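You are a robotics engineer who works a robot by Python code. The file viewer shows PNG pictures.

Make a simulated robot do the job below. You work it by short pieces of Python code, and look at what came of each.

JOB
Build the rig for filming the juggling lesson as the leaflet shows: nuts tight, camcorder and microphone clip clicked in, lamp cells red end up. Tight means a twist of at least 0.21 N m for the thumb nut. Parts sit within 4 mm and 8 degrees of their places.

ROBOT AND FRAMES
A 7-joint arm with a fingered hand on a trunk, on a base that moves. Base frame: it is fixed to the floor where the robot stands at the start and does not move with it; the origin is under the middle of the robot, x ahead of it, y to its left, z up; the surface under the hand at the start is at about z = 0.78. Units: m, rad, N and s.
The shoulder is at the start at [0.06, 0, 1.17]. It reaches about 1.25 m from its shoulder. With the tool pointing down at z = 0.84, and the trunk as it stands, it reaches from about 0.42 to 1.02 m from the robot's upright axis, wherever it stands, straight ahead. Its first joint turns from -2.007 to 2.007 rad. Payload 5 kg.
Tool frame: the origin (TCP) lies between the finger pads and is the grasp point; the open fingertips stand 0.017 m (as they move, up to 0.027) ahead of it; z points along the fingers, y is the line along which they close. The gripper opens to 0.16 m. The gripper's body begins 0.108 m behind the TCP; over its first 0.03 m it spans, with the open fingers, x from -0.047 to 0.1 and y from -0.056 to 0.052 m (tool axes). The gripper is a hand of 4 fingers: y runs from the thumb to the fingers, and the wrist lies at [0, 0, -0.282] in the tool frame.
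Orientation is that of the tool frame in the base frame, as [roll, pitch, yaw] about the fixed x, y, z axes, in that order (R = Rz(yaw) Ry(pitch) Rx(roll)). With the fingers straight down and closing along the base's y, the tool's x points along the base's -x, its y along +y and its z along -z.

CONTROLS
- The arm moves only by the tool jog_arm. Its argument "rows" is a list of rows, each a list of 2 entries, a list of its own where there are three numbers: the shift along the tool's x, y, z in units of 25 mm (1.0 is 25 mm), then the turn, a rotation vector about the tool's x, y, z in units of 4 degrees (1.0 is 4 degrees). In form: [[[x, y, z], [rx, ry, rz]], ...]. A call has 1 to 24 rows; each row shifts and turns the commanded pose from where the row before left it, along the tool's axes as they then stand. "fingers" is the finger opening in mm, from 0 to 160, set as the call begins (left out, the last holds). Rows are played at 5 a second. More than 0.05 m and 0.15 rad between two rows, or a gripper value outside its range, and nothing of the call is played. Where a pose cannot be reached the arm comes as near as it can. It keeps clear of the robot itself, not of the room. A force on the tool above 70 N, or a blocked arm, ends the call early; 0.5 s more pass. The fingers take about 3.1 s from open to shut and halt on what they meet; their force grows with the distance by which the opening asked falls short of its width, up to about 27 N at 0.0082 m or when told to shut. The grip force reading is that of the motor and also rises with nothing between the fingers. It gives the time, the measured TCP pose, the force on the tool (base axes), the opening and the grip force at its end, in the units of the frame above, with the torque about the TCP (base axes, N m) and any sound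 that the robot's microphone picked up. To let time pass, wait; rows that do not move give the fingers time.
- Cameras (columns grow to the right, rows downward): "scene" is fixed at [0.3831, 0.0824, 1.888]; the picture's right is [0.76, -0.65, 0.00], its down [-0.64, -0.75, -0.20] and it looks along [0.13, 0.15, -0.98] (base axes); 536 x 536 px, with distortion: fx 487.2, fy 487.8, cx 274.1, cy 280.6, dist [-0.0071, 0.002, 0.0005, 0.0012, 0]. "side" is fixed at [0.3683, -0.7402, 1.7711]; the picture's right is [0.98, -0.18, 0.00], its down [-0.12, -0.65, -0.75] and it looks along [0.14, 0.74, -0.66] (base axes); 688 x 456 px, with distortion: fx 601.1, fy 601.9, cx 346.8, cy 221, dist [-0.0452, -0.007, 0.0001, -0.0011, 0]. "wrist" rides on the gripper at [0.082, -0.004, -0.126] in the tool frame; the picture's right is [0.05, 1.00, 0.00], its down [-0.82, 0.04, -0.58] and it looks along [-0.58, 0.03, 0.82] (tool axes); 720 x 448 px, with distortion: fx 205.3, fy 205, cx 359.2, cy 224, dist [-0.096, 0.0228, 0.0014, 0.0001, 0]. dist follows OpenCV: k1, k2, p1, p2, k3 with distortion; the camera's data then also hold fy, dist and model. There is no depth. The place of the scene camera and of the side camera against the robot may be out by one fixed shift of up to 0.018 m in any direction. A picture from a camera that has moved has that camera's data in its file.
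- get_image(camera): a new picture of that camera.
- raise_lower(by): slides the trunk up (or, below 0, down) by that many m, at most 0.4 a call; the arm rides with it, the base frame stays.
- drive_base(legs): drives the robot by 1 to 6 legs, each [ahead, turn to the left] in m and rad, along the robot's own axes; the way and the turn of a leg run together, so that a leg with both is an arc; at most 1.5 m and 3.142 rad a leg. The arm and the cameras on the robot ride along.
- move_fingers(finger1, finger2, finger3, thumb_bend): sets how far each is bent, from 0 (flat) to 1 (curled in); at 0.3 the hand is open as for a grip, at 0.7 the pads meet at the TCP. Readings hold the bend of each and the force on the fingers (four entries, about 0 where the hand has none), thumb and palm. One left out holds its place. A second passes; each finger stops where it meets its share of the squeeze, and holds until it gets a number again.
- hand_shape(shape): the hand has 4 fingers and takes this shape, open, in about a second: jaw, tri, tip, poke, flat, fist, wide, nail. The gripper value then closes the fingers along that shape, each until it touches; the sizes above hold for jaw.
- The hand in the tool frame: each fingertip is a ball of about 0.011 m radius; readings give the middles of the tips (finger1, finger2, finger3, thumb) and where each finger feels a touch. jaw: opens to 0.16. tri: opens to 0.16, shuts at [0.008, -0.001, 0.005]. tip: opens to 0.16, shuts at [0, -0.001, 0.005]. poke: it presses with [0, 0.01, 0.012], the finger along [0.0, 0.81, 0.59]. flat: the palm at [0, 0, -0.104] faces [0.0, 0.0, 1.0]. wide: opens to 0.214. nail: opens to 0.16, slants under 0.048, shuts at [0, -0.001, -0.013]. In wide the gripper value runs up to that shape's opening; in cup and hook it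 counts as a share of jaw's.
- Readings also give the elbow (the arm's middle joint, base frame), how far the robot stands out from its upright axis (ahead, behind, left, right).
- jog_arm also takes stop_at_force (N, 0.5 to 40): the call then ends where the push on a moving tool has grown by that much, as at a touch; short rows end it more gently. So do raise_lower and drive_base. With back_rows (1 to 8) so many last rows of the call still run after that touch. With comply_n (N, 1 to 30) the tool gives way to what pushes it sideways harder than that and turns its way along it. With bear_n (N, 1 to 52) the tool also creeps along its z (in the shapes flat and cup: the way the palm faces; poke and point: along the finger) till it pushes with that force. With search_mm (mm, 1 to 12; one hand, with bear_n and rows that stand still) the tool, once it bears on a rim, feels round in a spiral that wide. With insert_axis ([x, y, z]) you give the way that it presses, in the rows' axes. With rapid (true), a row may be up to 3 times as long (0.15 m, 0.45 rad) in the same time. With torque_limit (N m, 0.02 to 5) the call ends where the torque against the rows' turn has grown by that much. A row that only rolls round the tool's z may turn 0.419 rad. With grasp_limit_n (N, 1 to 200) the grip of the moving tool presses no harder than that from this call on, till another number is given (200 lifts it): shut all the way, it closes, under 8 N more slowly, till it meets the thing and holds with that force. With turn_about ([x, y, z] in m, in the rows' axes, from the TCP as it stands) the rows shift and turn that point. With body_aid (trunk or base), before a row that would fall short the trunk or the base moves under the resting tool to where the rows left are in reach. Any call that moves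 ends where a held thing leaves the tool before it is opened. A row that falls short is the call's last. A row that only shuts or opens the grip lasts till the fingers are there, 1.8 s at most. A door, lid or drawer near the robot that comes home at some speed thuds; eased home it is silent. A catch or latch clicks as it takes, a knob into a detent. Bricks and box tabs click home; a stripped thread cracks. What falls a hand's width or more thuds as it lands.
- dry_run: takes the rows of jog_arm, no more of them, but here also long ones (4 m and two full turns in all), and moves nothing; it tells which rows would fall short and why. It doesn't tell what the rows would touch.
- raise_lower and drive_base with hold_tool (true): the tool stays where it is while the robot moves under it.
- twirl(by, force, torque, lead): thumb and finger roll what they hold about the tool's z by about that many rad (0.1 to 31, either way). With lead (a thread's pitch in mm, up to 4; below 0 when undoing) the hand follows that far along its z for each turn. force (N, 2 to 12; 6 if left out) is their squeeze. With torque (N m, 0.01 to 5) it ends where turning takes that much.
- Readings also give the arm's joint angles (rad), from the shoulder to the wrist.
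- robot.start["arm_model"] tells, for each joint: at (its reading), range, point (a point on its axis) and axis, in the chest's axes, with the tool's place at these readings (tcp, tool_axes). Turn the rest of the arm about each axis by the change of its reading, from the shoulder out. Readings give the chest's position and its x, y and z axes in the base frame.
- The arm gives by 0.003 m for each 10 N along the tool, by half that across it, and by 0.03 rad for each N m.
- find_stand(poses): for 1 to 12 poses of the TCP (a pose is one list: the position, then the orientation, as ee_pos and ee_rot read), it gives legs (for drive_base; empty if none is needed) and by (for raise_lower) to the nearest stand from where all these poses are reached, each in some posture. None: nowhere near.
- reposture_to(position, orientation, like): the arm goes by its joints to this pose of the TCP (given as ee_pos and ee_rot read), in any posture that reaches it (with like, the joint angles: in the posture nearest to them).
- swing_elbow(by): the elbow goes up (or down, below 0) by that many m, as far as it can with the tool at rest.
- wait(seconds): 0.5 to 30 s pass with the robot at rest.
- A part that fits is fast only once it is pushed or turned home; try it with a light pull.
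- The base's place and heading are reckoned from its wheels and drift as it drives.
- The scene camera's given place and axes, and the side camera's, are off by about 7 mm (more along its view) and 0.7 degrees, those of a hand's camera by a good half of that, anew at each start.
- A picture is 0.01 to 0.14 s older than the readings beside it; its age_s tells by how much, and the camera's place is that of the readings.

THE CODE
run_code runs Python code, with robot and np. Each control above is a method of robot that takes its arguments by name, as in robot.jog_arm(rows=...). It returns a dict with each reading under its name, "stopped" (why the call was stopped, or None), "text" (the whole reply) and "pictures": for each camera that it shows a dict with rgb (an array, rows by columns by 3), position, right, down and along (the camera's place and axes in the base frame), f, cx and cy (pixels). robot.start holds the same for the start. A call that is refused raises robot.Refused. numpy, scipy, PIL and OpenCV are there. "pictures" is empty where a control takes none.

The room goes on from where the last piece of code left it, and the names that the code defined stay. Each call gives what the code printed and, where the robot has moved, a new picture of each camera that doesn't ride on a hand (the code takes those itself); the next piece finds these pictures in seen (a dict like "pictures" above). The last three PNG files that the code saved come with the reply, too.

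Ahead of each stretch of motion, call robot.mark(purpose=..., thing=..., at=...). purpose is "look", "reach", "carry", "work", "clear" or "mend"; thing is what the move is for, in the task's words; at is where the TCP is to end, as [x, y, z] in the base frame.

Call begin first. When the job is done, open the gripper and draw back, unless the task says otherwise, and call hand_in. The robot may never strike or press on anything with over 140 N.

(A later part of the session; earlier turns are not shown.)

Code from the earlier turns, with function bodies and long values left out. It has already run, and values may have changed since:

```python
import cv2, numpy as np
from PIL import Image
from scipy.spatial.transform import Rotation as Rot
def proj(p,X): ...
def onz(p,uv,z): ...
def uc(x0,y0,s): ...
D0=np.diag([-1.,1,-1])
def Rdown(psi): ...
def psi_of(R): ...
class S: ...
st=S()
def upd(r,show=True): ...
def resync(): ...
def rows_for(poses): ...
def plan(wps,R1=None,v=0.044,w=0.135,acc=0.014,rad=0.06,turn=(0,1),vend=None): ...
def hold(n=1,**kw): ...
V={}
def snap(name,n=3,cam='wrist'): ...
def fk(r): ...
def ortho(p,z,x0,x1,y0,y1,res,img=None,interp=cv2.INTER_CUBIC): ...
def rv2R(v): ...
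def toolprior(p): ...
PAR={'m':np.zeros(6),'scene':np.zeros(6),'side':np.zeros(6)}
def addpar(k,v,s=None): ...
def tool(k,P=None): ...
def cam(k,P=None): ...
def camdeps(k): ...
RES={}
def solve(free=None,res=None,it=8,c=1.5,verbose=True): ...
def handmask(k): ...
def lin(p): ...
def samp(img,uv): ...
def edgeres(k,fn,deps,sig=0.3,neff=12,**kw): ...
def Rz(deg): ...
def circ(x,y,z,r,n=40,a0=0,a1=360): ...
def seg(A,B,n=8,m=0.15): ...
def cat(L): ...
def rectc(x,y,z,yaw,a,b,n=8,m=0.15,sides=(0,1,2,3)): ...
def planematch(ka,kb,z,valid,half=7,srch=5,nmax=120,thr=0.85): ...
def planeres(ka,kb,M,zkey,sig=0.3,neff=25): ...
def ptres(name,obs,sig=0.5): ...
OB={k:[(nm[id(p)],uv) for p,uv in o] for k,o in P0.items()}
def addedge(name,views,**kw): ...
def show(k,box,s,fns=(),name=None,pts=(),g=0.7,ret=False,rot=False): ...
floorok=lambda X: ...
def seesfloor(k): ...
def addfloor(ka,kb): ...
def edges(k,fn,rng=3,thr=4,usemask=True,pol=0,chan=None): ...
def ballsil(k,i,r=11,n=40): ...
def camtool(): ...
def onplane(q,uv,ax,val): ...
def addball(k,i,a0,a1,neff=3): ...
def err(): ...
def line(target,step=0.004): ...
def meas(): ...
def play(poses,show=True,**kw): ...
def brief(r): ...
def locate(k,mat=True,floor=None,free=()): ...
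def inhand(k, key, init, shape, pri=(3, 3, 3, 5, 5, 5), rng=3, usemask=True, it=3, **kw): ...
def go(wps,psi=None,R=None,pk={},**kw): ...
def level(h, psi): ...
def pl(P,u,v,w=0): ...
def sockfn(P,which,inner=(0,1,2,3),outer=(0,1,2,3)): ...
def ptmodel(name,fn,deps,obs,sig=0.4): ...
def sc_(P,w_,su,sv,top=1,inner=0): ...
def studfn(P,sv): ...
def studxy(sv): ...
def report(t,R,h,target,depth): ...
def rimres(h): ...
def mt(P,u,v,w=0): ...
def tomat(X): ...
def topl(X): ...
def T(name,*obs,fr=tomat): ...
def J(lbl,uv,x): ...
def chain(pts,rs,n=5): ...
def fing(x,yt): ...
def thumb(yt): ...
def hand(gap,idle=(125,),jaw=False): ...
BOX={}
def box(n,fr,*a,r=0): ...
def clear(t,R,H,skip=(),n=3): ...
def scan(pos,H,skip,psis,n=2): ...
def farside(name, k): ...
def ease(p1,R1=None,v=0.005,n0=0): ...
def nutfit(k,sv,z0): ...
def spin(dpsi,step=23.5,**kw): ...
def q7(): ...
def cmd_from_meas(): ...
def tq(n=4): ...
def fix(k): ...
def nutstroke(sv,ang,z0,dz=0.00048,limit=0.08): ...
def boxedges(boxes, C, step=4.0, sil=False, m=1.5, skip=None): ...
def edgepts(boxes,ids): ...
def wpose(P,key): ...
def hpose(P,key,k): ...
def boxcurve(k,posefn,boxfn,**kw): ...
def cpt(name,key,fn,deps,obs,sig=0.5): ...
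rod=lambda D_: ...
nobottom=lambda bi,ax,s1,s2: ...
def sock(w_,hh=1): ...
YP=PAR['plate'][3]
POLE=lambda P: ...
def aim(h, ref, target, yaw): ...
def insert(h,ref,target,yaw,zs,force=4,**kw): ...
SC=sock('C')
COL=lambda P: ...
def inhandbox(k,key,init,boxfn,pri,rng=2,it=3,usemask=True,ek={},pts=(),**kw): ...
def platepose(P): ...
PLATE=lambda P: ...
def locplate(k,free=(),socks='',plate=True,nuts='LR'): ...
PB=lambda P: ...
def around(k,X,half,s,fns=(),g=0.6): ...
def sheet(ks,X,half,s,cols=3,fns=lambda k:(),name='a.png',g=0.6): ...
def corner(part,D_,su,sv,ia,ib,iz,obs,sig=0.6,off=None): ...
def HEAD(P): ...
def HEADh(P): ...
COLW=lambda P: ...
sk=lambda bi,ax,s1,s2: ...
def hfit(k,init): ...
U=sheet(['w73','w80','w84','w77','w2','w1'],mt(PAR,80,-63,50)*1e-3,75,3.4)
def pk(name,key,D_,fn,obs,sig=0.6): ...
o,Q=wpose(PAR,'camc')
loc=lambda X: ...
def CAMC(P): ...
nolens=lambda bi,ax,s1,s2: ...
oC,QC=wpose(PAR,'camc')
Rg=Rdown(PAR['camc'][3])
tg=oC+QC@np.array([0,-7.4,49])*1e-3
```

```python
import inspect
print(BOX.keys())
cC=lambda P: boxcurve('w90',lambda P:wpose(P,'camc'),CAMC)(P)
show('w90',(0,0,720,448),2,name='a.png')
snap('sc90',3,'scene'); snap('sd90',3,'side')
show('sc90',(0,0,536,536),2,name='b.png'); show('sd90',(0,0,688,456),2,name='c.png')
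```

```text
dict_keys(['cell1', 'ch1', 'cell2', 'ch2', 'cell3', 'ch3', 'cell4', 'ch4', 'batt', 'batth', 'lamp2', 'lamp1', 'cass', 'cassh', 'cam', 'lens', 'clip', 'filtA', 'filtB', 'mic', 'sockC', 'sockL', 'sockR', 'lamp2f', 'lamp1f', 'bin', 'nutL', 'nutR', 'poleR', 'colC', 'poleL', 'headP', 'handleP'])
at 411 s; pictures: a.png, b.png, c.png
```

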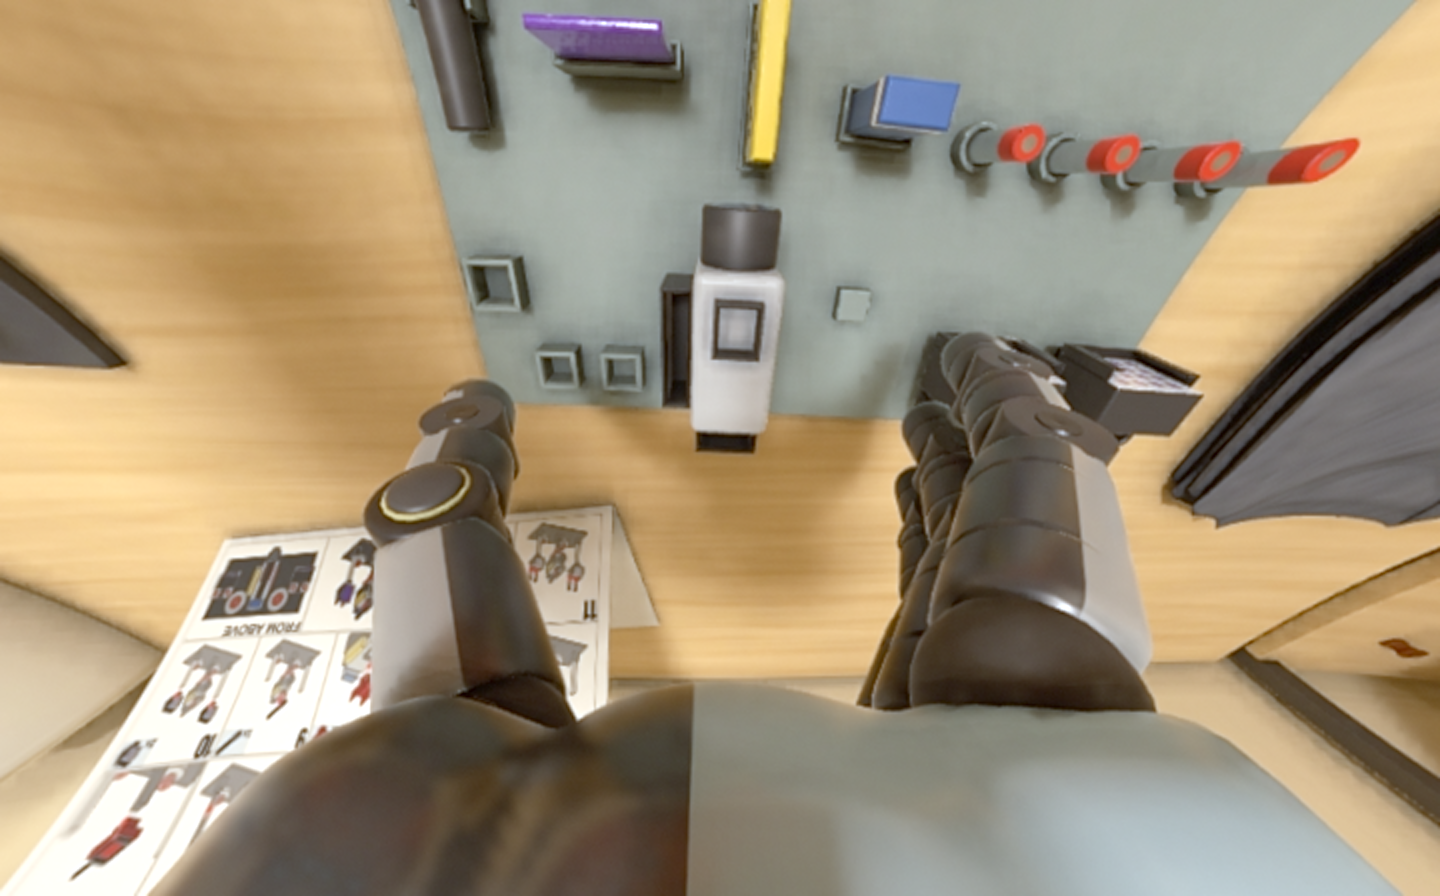

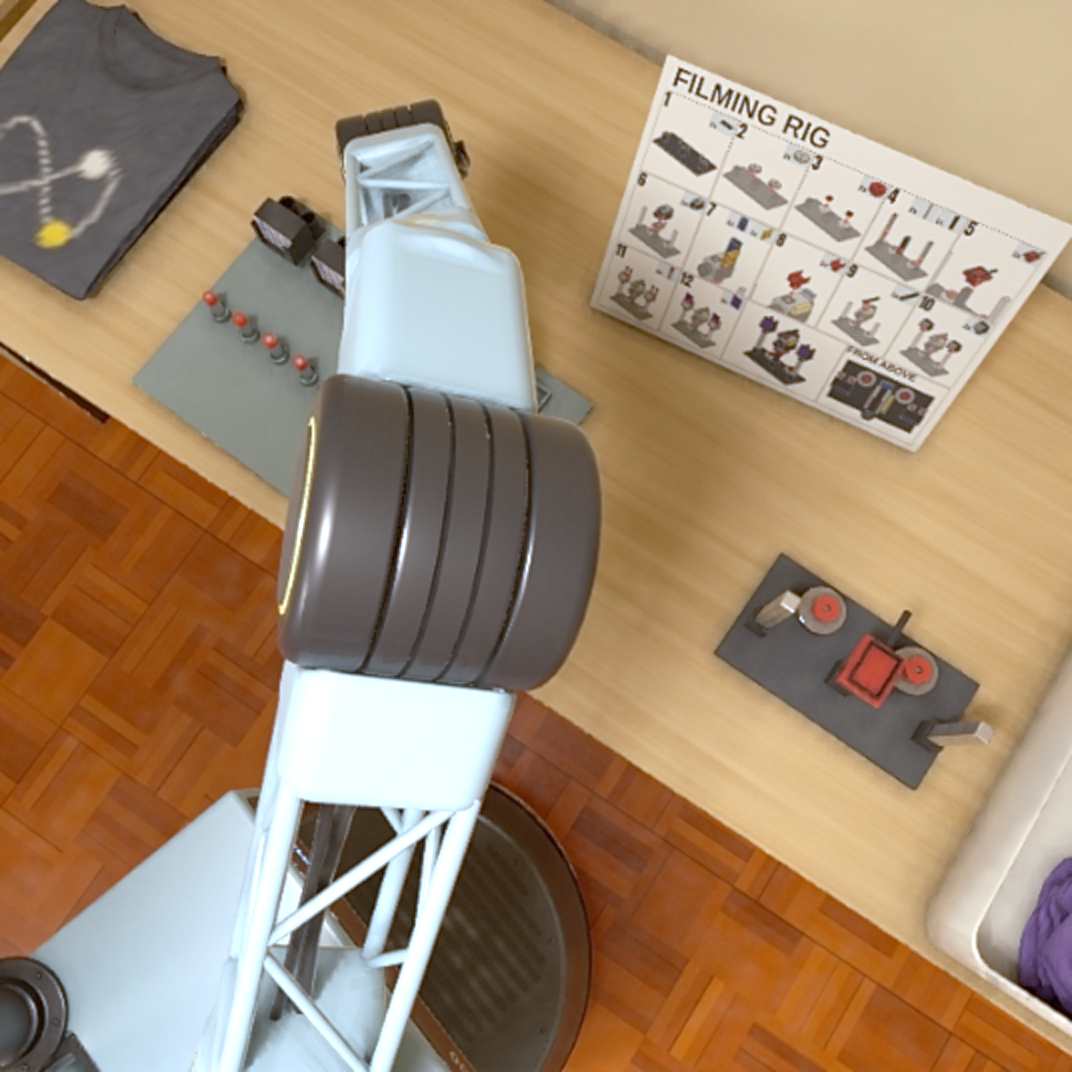

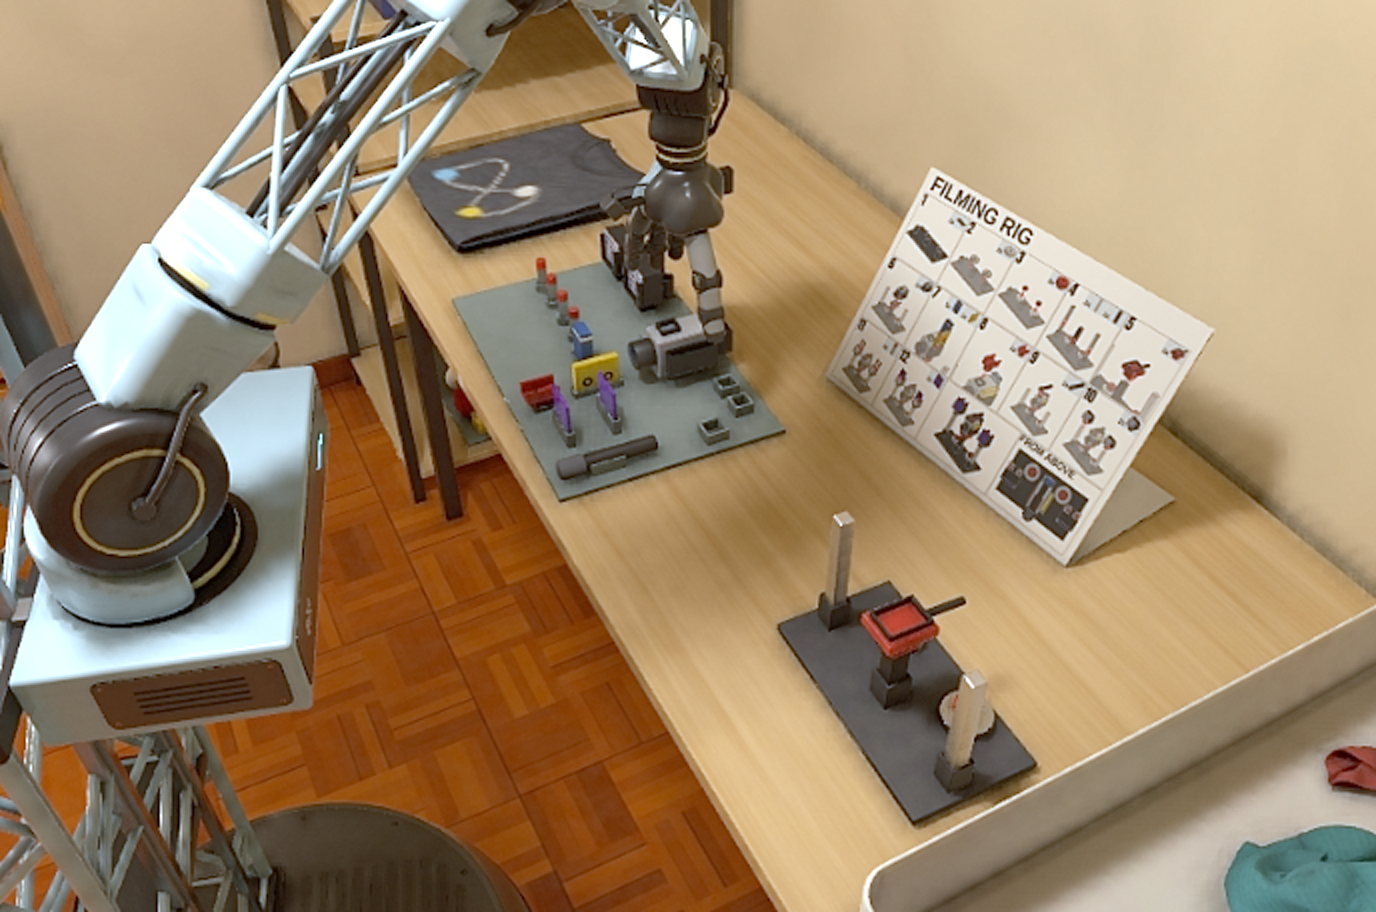

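```python
fix('w90')
oC,QC=wpose(PAR,'camc'); Rg=Rdown(PAR['camc'][3]); tg=oC+QC@np.array([0,-7.4,49])*1e-3
print(tg,tomat(tg),st.p)
for g in (160,120,80): print(g,clear(tg,Rg,hand(g,jaw=True),skip=('cam','lens')))
robot.mark(purpose='reach',thing='camcorder',at=list(tg))
ps=ease(tg,Rg,v=0.0095,n0=4)
r=play(ps,fingers=72)
snap('w91'); locate('w91'); t,R=tool('w91'); print((t-tg)@QC*1e3, psi_of(R))
fn=boxcurve('w91',lambda P:wpose(P,'camc'),CAMC)
show('w91',(180,20,540,330),3.5,fns=[fn],name='a.png');
```

```text
[0.5839 0.5041 0.8359] [ 82.4304 -69.022   49.0377] [0.584  0.502  0.9185]
160 [(np.float64(32.9), 'lamp2', 'f3'), (np.float64(33.0), 'lamp2f', 'f2'), (np.float64(62.4), 'batt', 'f1')]
120 [(np.float64(48.5), 'lamp2', 'f3'), (np.float64(48.7), 'lamp2f', 'f2'), (np.float64(62.4), 'batt', 'f1')]
80 [(np.float64(53.0), 'cass', 'f1'), (np.float64(54.9), 'cassh', 'f1'), (np.float64(58.6), 'lamp2', 'f3')]
t=413.1 pos=[0.5859 0.5065 0.8367] psi=13.90 tilt=[0.03 0.57] F=[-0.5, 0.0, 0.1] T=[0.03, 0.01, 0.01] gap=0.0729 grip=0.0 ff=[0.1, 0.0, 0.0, 0.0, 0.1, 0.1]
[2.0451 0.7523 0.3544] 13.799938893326965
at 413 s; pictures: scene, side, a.png
```

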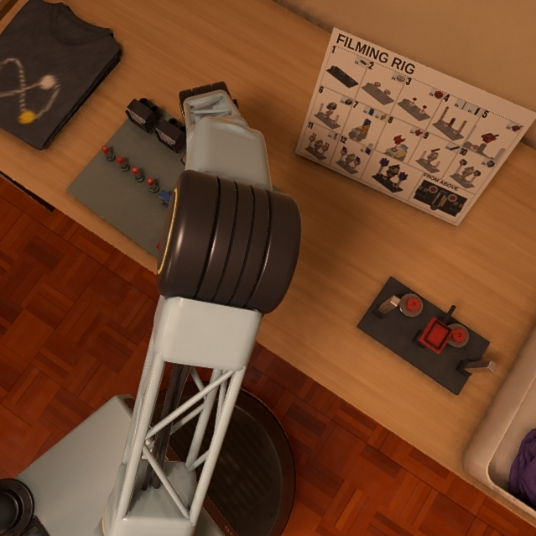

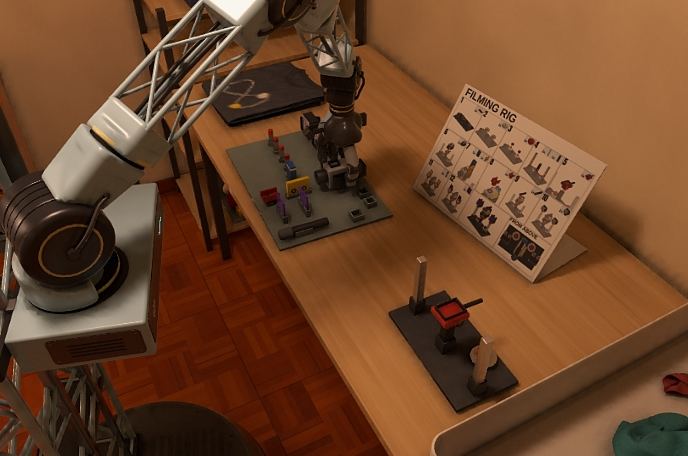

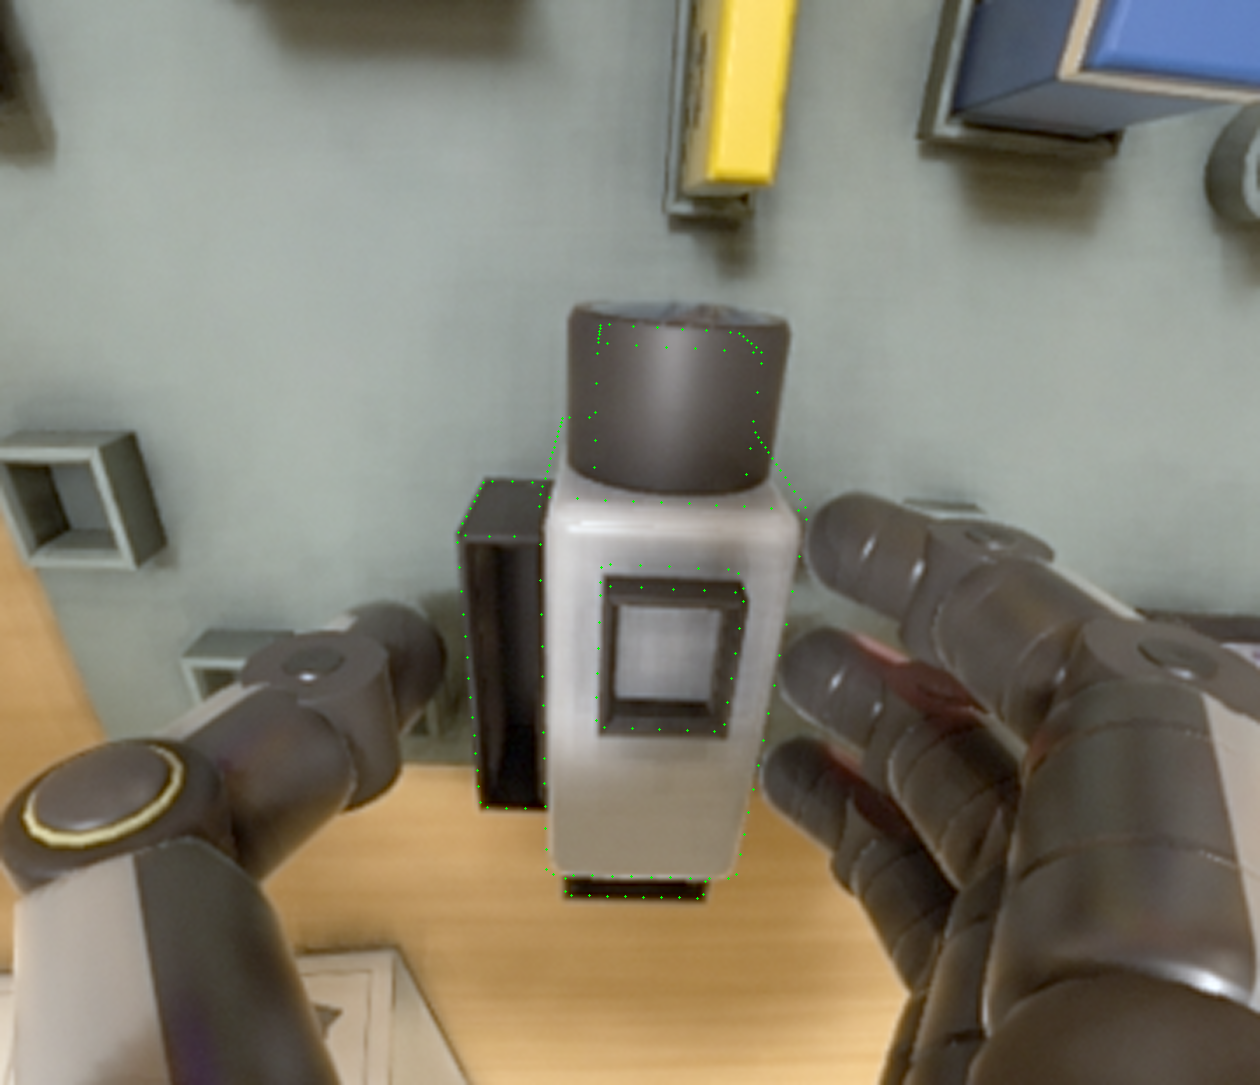

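```python
robot.mark(purpose='reach',thing='camcorder',at=list(tg))
st.p=st.p.copy()
p1=st.p-QC@np.array([1.5,0.7,0])*1e-3
r=play([((st.p+p1)/2,st.R),(p1,st.R),(p1,st.R),(p1,st.R),(p1,st.R)],fingers=40,grasp_limit_n=200)
print(r['text'])
snap('w92'); locate('w92'); t,R=tool('w92'); print((t-tg)@QC*1e3, psi_of(R))
fn=boxcurve('w92',lambda P:wpose(P,'camc'),CAMC)
show('w92',(180,20,540,330),3.5,fns=[fn],name='a.png');
```

```text
t=415.0 pos=[0.5852 0.5059 0.8356] psi=13.90 tilt=[0.03 0.57] F=[1.2, -0.4, 0.0] T=[0.0, -0.03, -0.02] gap=0.0535 grip=26.9 ff=[8.7, 8.6, 9.0, 0.0, 26.9, 0.0] || mean force: [0.07, -0.43, 0.23] | touch: [[0.0299, 0.0294, 0.0051], [0.0004, 0.0285, 0.0054], [-0.0299, 0.0294, 0.0058], [-0.0004, -0.03, 0.0038]]
time_s: 415.0
ee_pos: [0.5852, 0.5059, 0.8356]
ee_rot: [3.132, 0.003, -2.899]
contact_force: [1.2, -0.4, 0.0]
mean force: [0.07, -0.43, 0.23]
wrist_torque: [0.0, -0.03, -0.02]
finger_gap: 0.0535
grip_force: 26.9
shape: jaw
bend: [0.57, 0.57, 0.57, 0.56]
finger forces: [8.7, 8.6, 9.0, 0.0, 26.9, 0.0]
fingertips: [[0.0298, 0.0363, 0.0056], [0.0001, 0.0369, 0.0061], [-0.0301, 0.0361, 0.0064], [0.0001, -0.0392, 0.0038]]
touch: [[0.0299, 0.0294, 0.0051], [0.0004, 0.0285, 0.0054], [-0.0299, 0.0294, 0.0058], [-0.0004, -0.03, 0.0038]]
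joint angles: [-0.471, 0.927, 0.426, 1.611, -0.517, 0.71, -0.67]
elbow: [0.4305, 0.2075, 1.4405]
joints allow a turn about the tool's z of: [4.712, -2.793]
trunk travel left (down, up): [-0.525, 0.465]
robot x, y, heading: [-0.0029, 0.0, 0.002]
stands out: [0.647, 0.31, 0.593, 0.35]
chest position: [0.0001, 0.0008, 1.1704]
chest axes: [[1.0, 0.0, -0.0001], [0.0, 1.0, -0.0003], [0.0001, 0.0003, 1.0]]
[ 1.2583  0.2433 -0.2027] 13.826595887034145
at 415 s; pictures: scene, side, a.png
```

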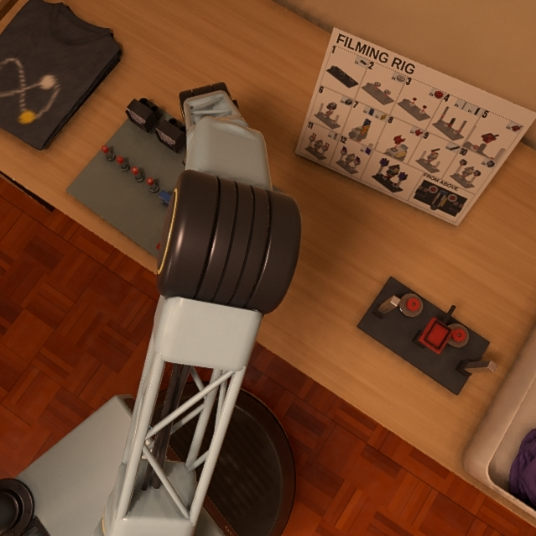

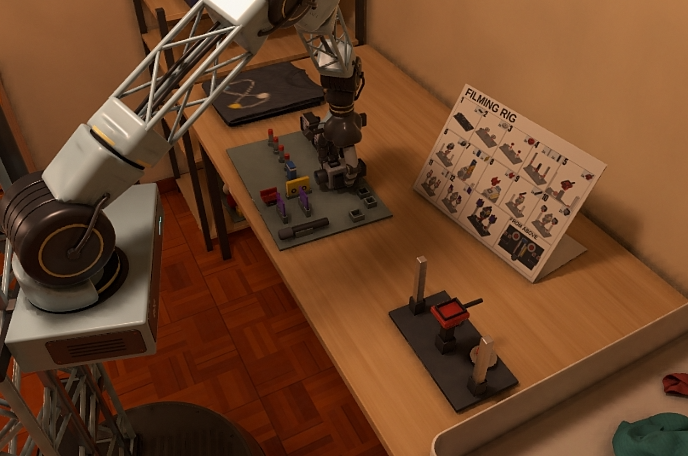

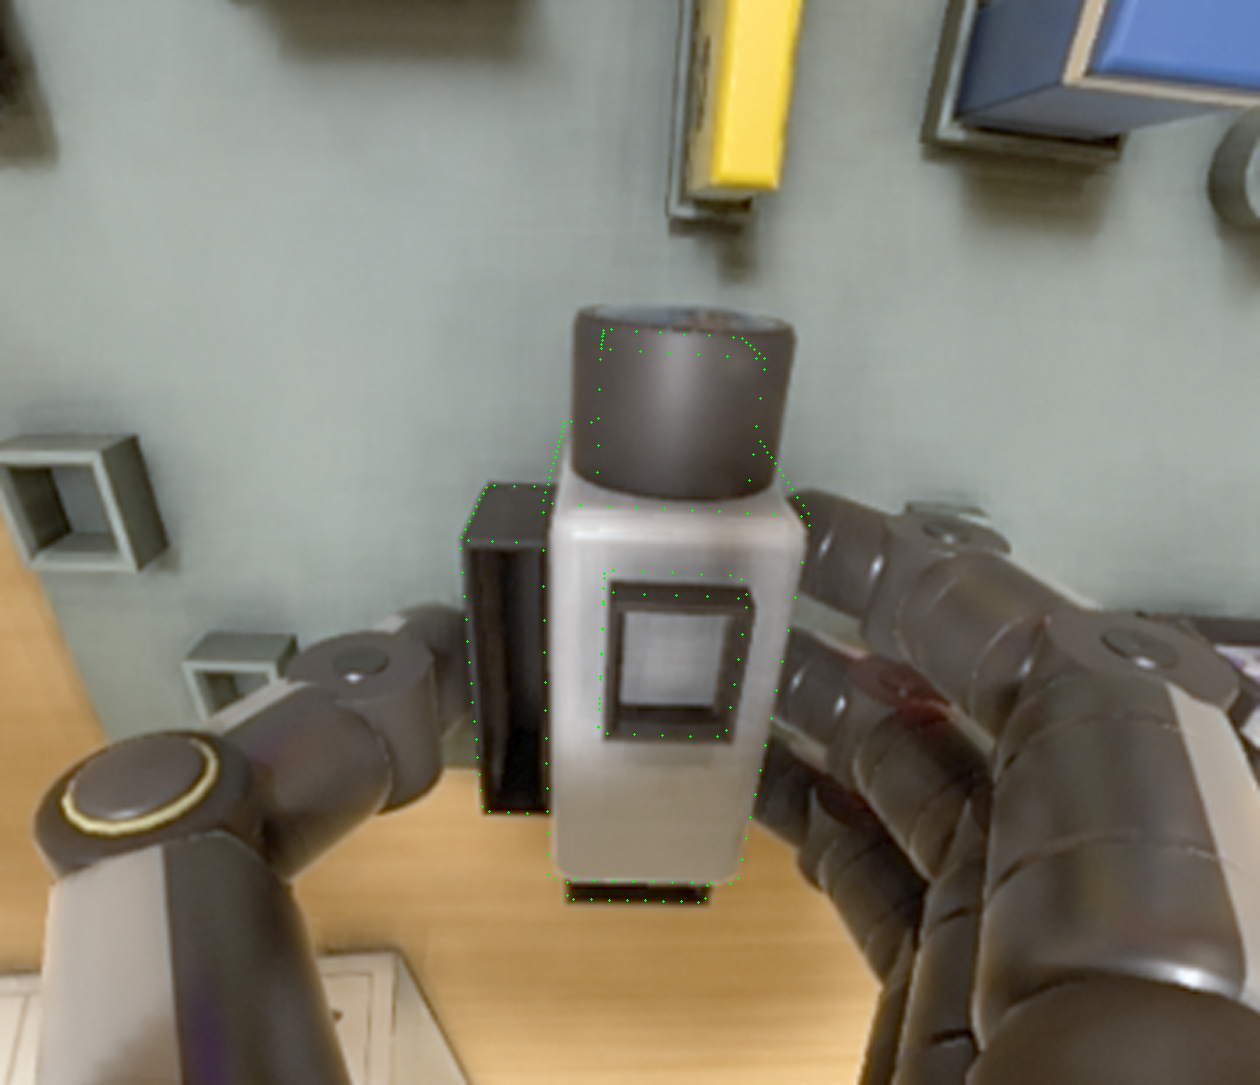

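```python
t,R=tool('w92'); oC,QC=wpose(PAR,'camc')
hC0=np.r_[R.T@(oC-t)*1e3, np.degrees(Rot.from_matrix(R.T@QC@D0.T).as_rotvec())]; print(hC0)
hC92=inhandbox('w92','h92',hC0,CAMC,[1.5,1.5,.3,.5,.5,1.],rng=3,ek=dict(skip=nolens))
fix('w92')
oH,QH=wpose(PAR,'headP'); FR=oH+QH@np.array([0,0,38.4e-3]); print(FR)
ph,Rh=aim(hC0,[0,0,0],FR+[0,0,0.014],PAR['headP'][3]); print(ph)
robot.mark(purpose='carry',thing='camcorder',at=list(ph-[0,0,0.021]))
p0=st.p.copy()
ps=[(p0+[0,0,z],st.R) for z in (0.003,0.008,0.016)]
sv=(st.p.copy(),st.R.copy()); st.p=ps[-1][0]
ps+=plan([np.r_[p0[:2],1.02],np.r_[ph[:2],1.025],ph],Rh,v=0.0495,acc=0.016,rad=0.11,turn=(0.15,0.85),vend=0.009); st.p,st.R=sv
print(len(ps)); 
for p,_ in ps: print(topl(p).round(0),end=' ')
```

```text
[ 1.334   6.744  48.8541  0.4824  0.0788 -0.0699]
h92 [ 0.17  7.67 48.86  0.3   0.35  0.74] [0.29 0.28 0.24 0.23 0.17 0.18] n 113 med 1.64
[ 0.6874 -0.0538  0.9089]
[ 0.6906 -0.0603  0.9717]
22
[ 31. 566.  49.] [ 31. 566.  54.] [ 31. 566.  62.] [ 31. 566.  77.] [ 31. 566. 108.] [ 31. 566. 154.] [ 30. 550. 198.] [ 27. 511. 223.] [ 23. 465. 231.] [ 20. 417. 231.] [ 16. 370. 232.] [ 12. 323. 232.] [  9. 275. 232.] [  5. 228. 233.] [  2. 181. 233.] [ -2. 134. 234.] [ -5.  86. 234.] [ -9.  43. 232.] [-11.  10. 225.] [-12.  -7. 208.] [-12.  -7. 190.] [-12.  -7. 182.]
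at 415 s; pictures: none, as the robot has not moved
```

```python
robot.mark(purpose='carry',thing='camcorder',at=list(ph-[0,0,0.021]))
r=play(ps)
snap('w93'); snap('sc93',3,'scene'); snap('sd93',3,'side')
locplate('w93'); t,R=tool('w93'); print((t-st.p)*1e3,psi_of(R),np.degrees(R[:2,2]))
hC93=inhandbox('w93','h93',hC92,CAMC,[1.5,1.5,.3,.5,.5,1.],rng=3,ek=dict(skip=nolens))
fn=boxcurve('w93',lambda P:wpose(P,'headP'),HEAD)
show('w93',(180,20,540,330),3.5,fns=['h93',fn],name='a.png');
o,_=around('sd93',FR+[0,0,0.02],60,9); Image.fromarray(o).save('b.png')
o,_=around('sc93',oC,40,13); Image.fromarray(o).save('c.png'); print(_)
```

```text
t=419.8 pos=[ 0.6903 -0.0612  0.9714] psi=16.13 tilt=[-0.25  0.44] F=[-0.2, -0.1, -3.5] T=[-0.04, -0.03, -0.03] gap=0.0534 grip=27.1 ff=[8.7, 8.5, 9.1, 0.0, 26.3, 0.0] || touch: [[0.0301, 0.0291, 0.0058], [0.0009, 0.0292, 0.0062], [-0.0309, 0.0293, 0.0062], [-0.0003, -0.0302, 0.0038]]
[-0.9897 -0.9411  0.1713] 16.166016265140073 [-0.3895  0.4333]
h93 [ 0.05  8.3  48.82  0.08  0.4   0.61] [0.28 0.29 0.23 0.24 0.16 0.18] n 98 med 1.66
(182, 143)
at 420 s; pictures: scene, side, a.png, b.png, c.png
```

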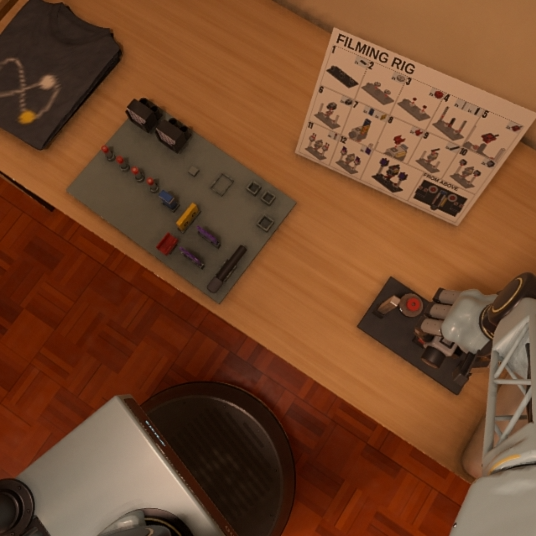

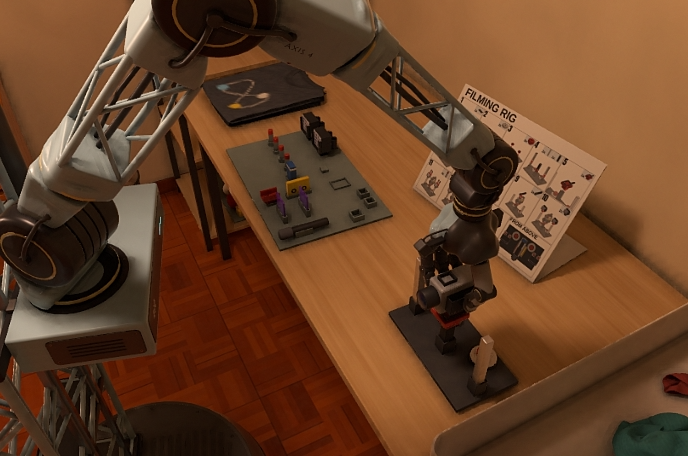

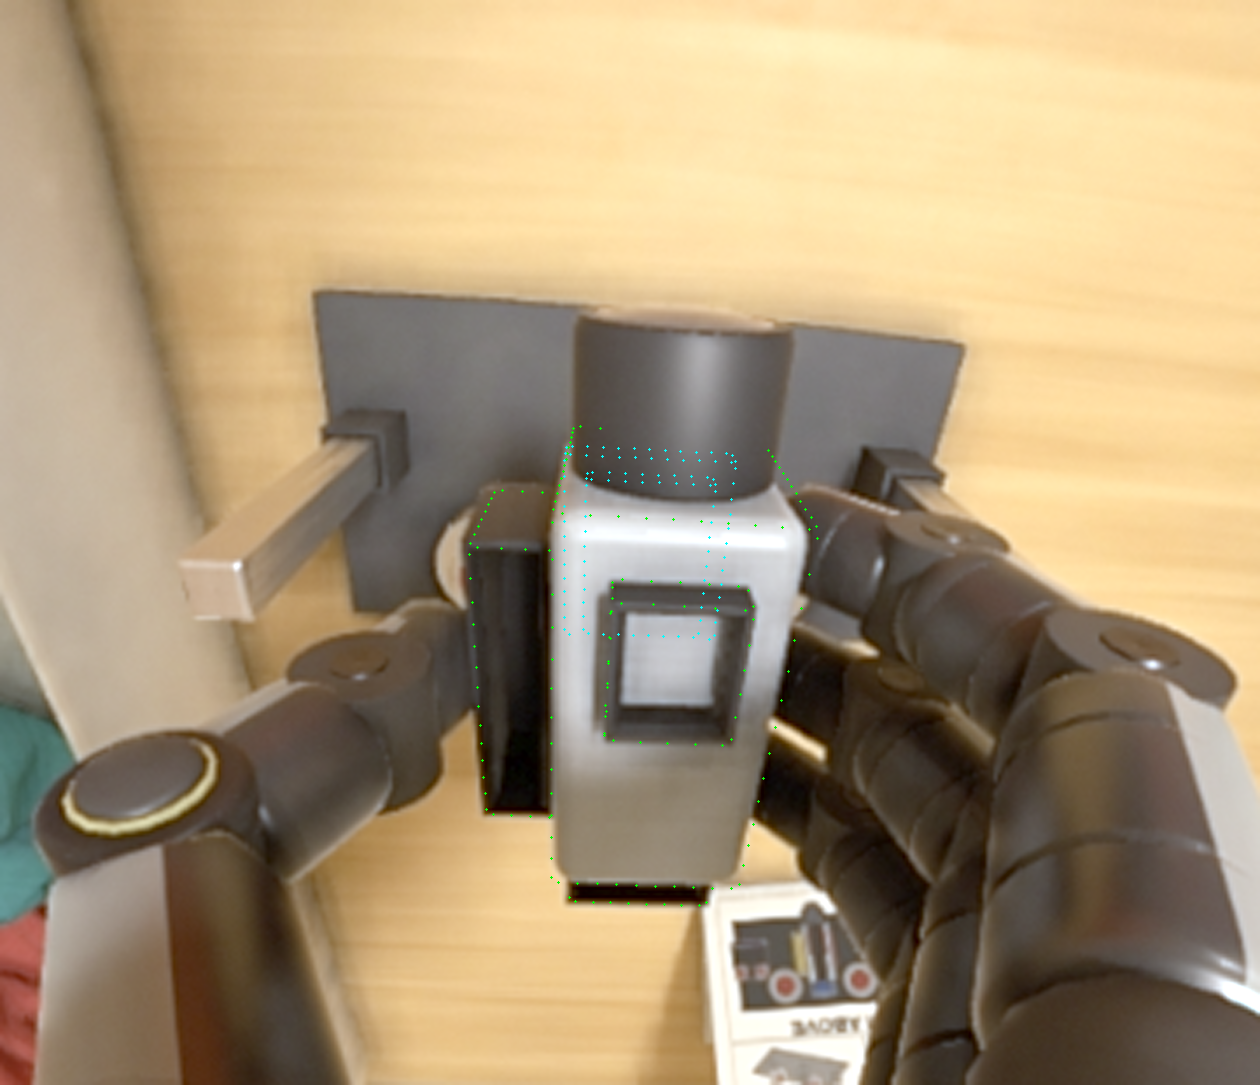

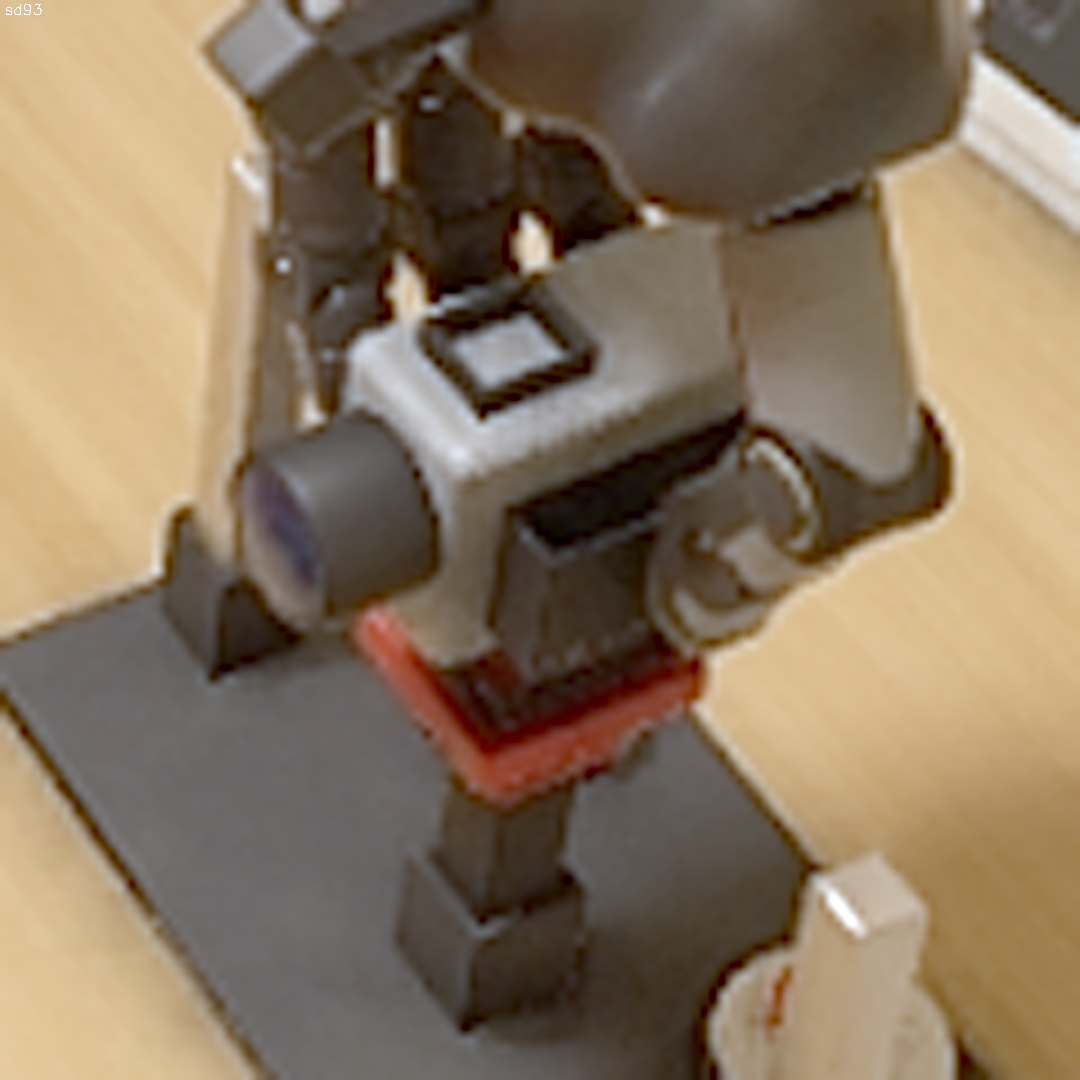

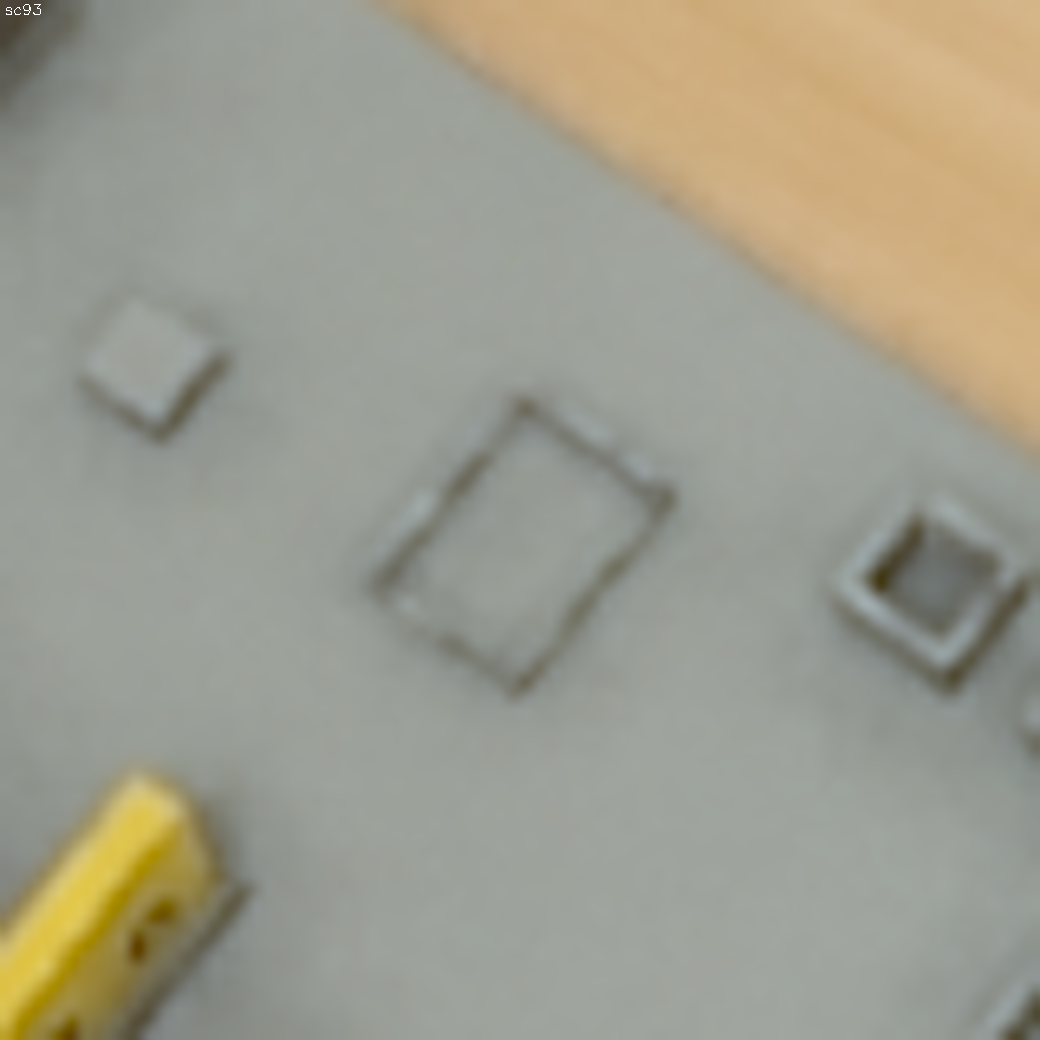

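```python
u_=uc(182,143,13)
c4=np.array([onz(cam('sc93'),u_(*p),0.7866+0.003) for p in [(523,403),(672,497),(517,692),(372,590)]])
print(((c4-oC)@QC*1e3).round(1), ((c4.mean(0)-oC)@QC*1e3).round(1))
# local reference: head peg top, seen in wrist views w90,w91
pg=onz(cam('sc93'),u_(150,357),0.7866+0.012); print('peg scene',tomat(pg))
pw=onz(cam('w90'),np.array([853/2,306/2]),0.7866+0.012); print('peg wrist',tomat(pw), 'head',tomat(PAR['head'][:3]*1e-3))
u2=uc(*around('sd93',oC,30,16)[1],16); o,_=around('sd93',oC,30,16,fns=[lambda P:(oC+np.array([[x,y,5] for x in(-23,0,23) for y in (-17,0,17)])@QC.T*1e-3,)]); Image.fromarray(o).save('a.png')
def shift(k1,k2,b):
    a=V[k1]['rgb'][b[1]:b[3],b[0]:b[2]].astype(np.float32).mean(2); c=V[k2]['rgb'][b[1]:b[3],b[0]:b[2]].astype(np.float32).mean(2)
    W=np.eye(2,3,dtype=np.float32); cc,W=cv2.findTransformECC(a,c,W,cv2.MOTION_TRANSLATION,(3,100,1e-5),None,1); return W[:,2].round(2),round(cc,3)
print(shift('w92','w93',(345,178,402,240)),shift('w92','w93',(335,255,392,285)),shift('w91','w92',(345,178,402,240)))
```

```text
[[ 19.   16.    2.7]
 [ 20.5 -17.    2.7]
 [-25.9 -16.9   2.7]
 [-25.9  16.2   2.7]] [-3.1 -0.4  2.7]
peg scene [65.9069 11.2387 11.738 ]
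peg wrist [65.7373 12.1282 11.738 ] head [66.1951 12.4964  0.246 ]
(array([-1.57,  0.53], dtype=float32), 0.836) (array([-0.69, -0.36], dtype=float32), 0.706) (array([1.56, 1.62], dtype=float32), 0.989)
at 420 s; pictures: a.png
```

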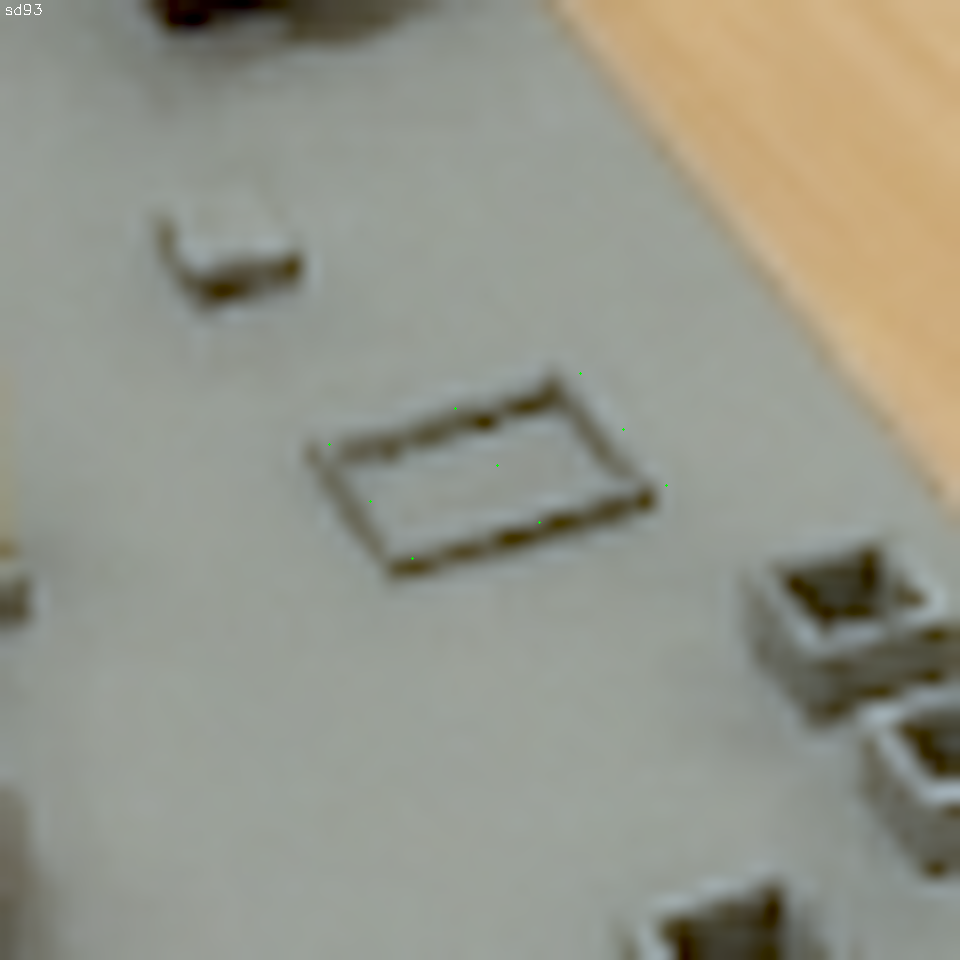

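```python
ks=[k for k in V if k[0]=='w' and 'v_'+k in PAR]
out=[]
for k in ks:
    c=cam(k); d=(c['position']-oC)@QC*1e3; uv=proj(c,oC); z=((oC-c['position'])@c['R'])[2] if c['R'].shape==(3,3) else 1
    el=np.degrees(np.arctan2(d[2],np.hypot(d[0],d[1])))
    if 0<uv[0]<720 and 0<uv[1]<448 and np.linalg.norm(d)<420: out.append((round(el),k,d.round(0),uv.round(0)))
for o in sorted(out,key=lambda x:x[0]): print(o)
```

```text
(26, 'w7', array([-250.,  203.,  157.]), array([  7., 195.]))
(26, 'w22', array([-269.,  138.,  148.]), array([248., 318.]))
(27, 'w4', array([-249.,  202.,  160.]), array([ 17., 193.]))
(27, 'w11', array([-259.,  213.,  171.]), array([  3., 192.]))
(27, 'w18', array([-267.,  117.,  147.]), array([259., 319.]))
(28, 'w6', array([-251.,  202.,  174.]), array([ 42., 190.]))
(28, 'w23', array([-269.,  135.,  161.]), array([250., 312.]))
(29, 'w8', array([-247.,  196.,  178.]), array([ 60., 188.]))
(29, 'w20', array([-267.,  116.,  160.]), array([263., 310.]))
(29, 'w21', array([-269.,  136.,  164.]), array([251., 310.]))
(29, 'w24', array([-269.,  148.,  171.]), array([240., 306.]))
(29, 'w25', array([-269.,  150.,  169.]), array([239., 308.]))
(30, 'w3', array([-250.,  146.,  167.]), array([166., 260.]))
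(30, 'w3b', array([-250.,  147.,  168.]), array([166., 260.]))
(30, 'w17', array([-272.,  118.,  174.]), array([266., 303.]))
(30, 'w19', array([-267.,  115.,  169.]), array([266., 305.]))
(35, 'w2', array([-250.,  214.,  226.]), array([333., 299.]))
(36, 'w30', array([-130.,  155.,  149.]), array([184., 231.]))
(36, 'w31', array([-129.,  156.,  149.]), array([183., 231.]))
(40, 'w53', array([-153.,   94.,  150.]), array([291., 269.]))
(43, 'w85', array([-16., 172., 161.]), array([366., 268.]))
(48, 'w29', array([-129.,  157.,  225.]), array([224., 196.]))
(48, 'w86', array([-17., 171., 189.]), array([366., 250.]))
(50, 'w28', array([-128.,  158.,  242.]), array([231., 189.]))
(52, 'w52', array([-147.,   97.,  223.]), array([305., 227.]))
(53, 'w84', array([-18., 168., 225.]), array([366., 231.]))
(66, 'w91', array([-79., -11., 178.]), array([364., 184.]))
(66, 'w92', array([-79., -11., 177.]), array([364., 185.]))
(73, 'w90', array([-81., -12., 260.]), array([365., 160.]))
(76, 'w77', array([-23., -61., 269.]), array([383.,  21.]))
(80, 'w74', array([ 31., -30., 250.]), array([327.,  53.]))
(82, 'w73', array([ 34., -29., 313.]), array([331.,  56.]))
(84, 'w80', array([ 28.,  12., 309.]), array([334.,  95.]))
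at 420 s; pictures: none, as the robot has not moved
```

```python
rect=lambda a,b,z,du=0:(lambda P:(oC+np.array([[du+x,y,z] for x in(-a,a) for y in np.linspace(-b,b,5)]+[[du+x,y,z] for x in np.linspace(-a,a,7) for y in(-b,b)])@QC.T*1e-3,))
U=sheet(['w22','w17','w3b','w31','w53','w85'],oC+[0,0,0.008],32,7,fns=lambda k:[rect(24,18,0)],g=0.5)
```

```text
at 420 s; pictures: a.png
```

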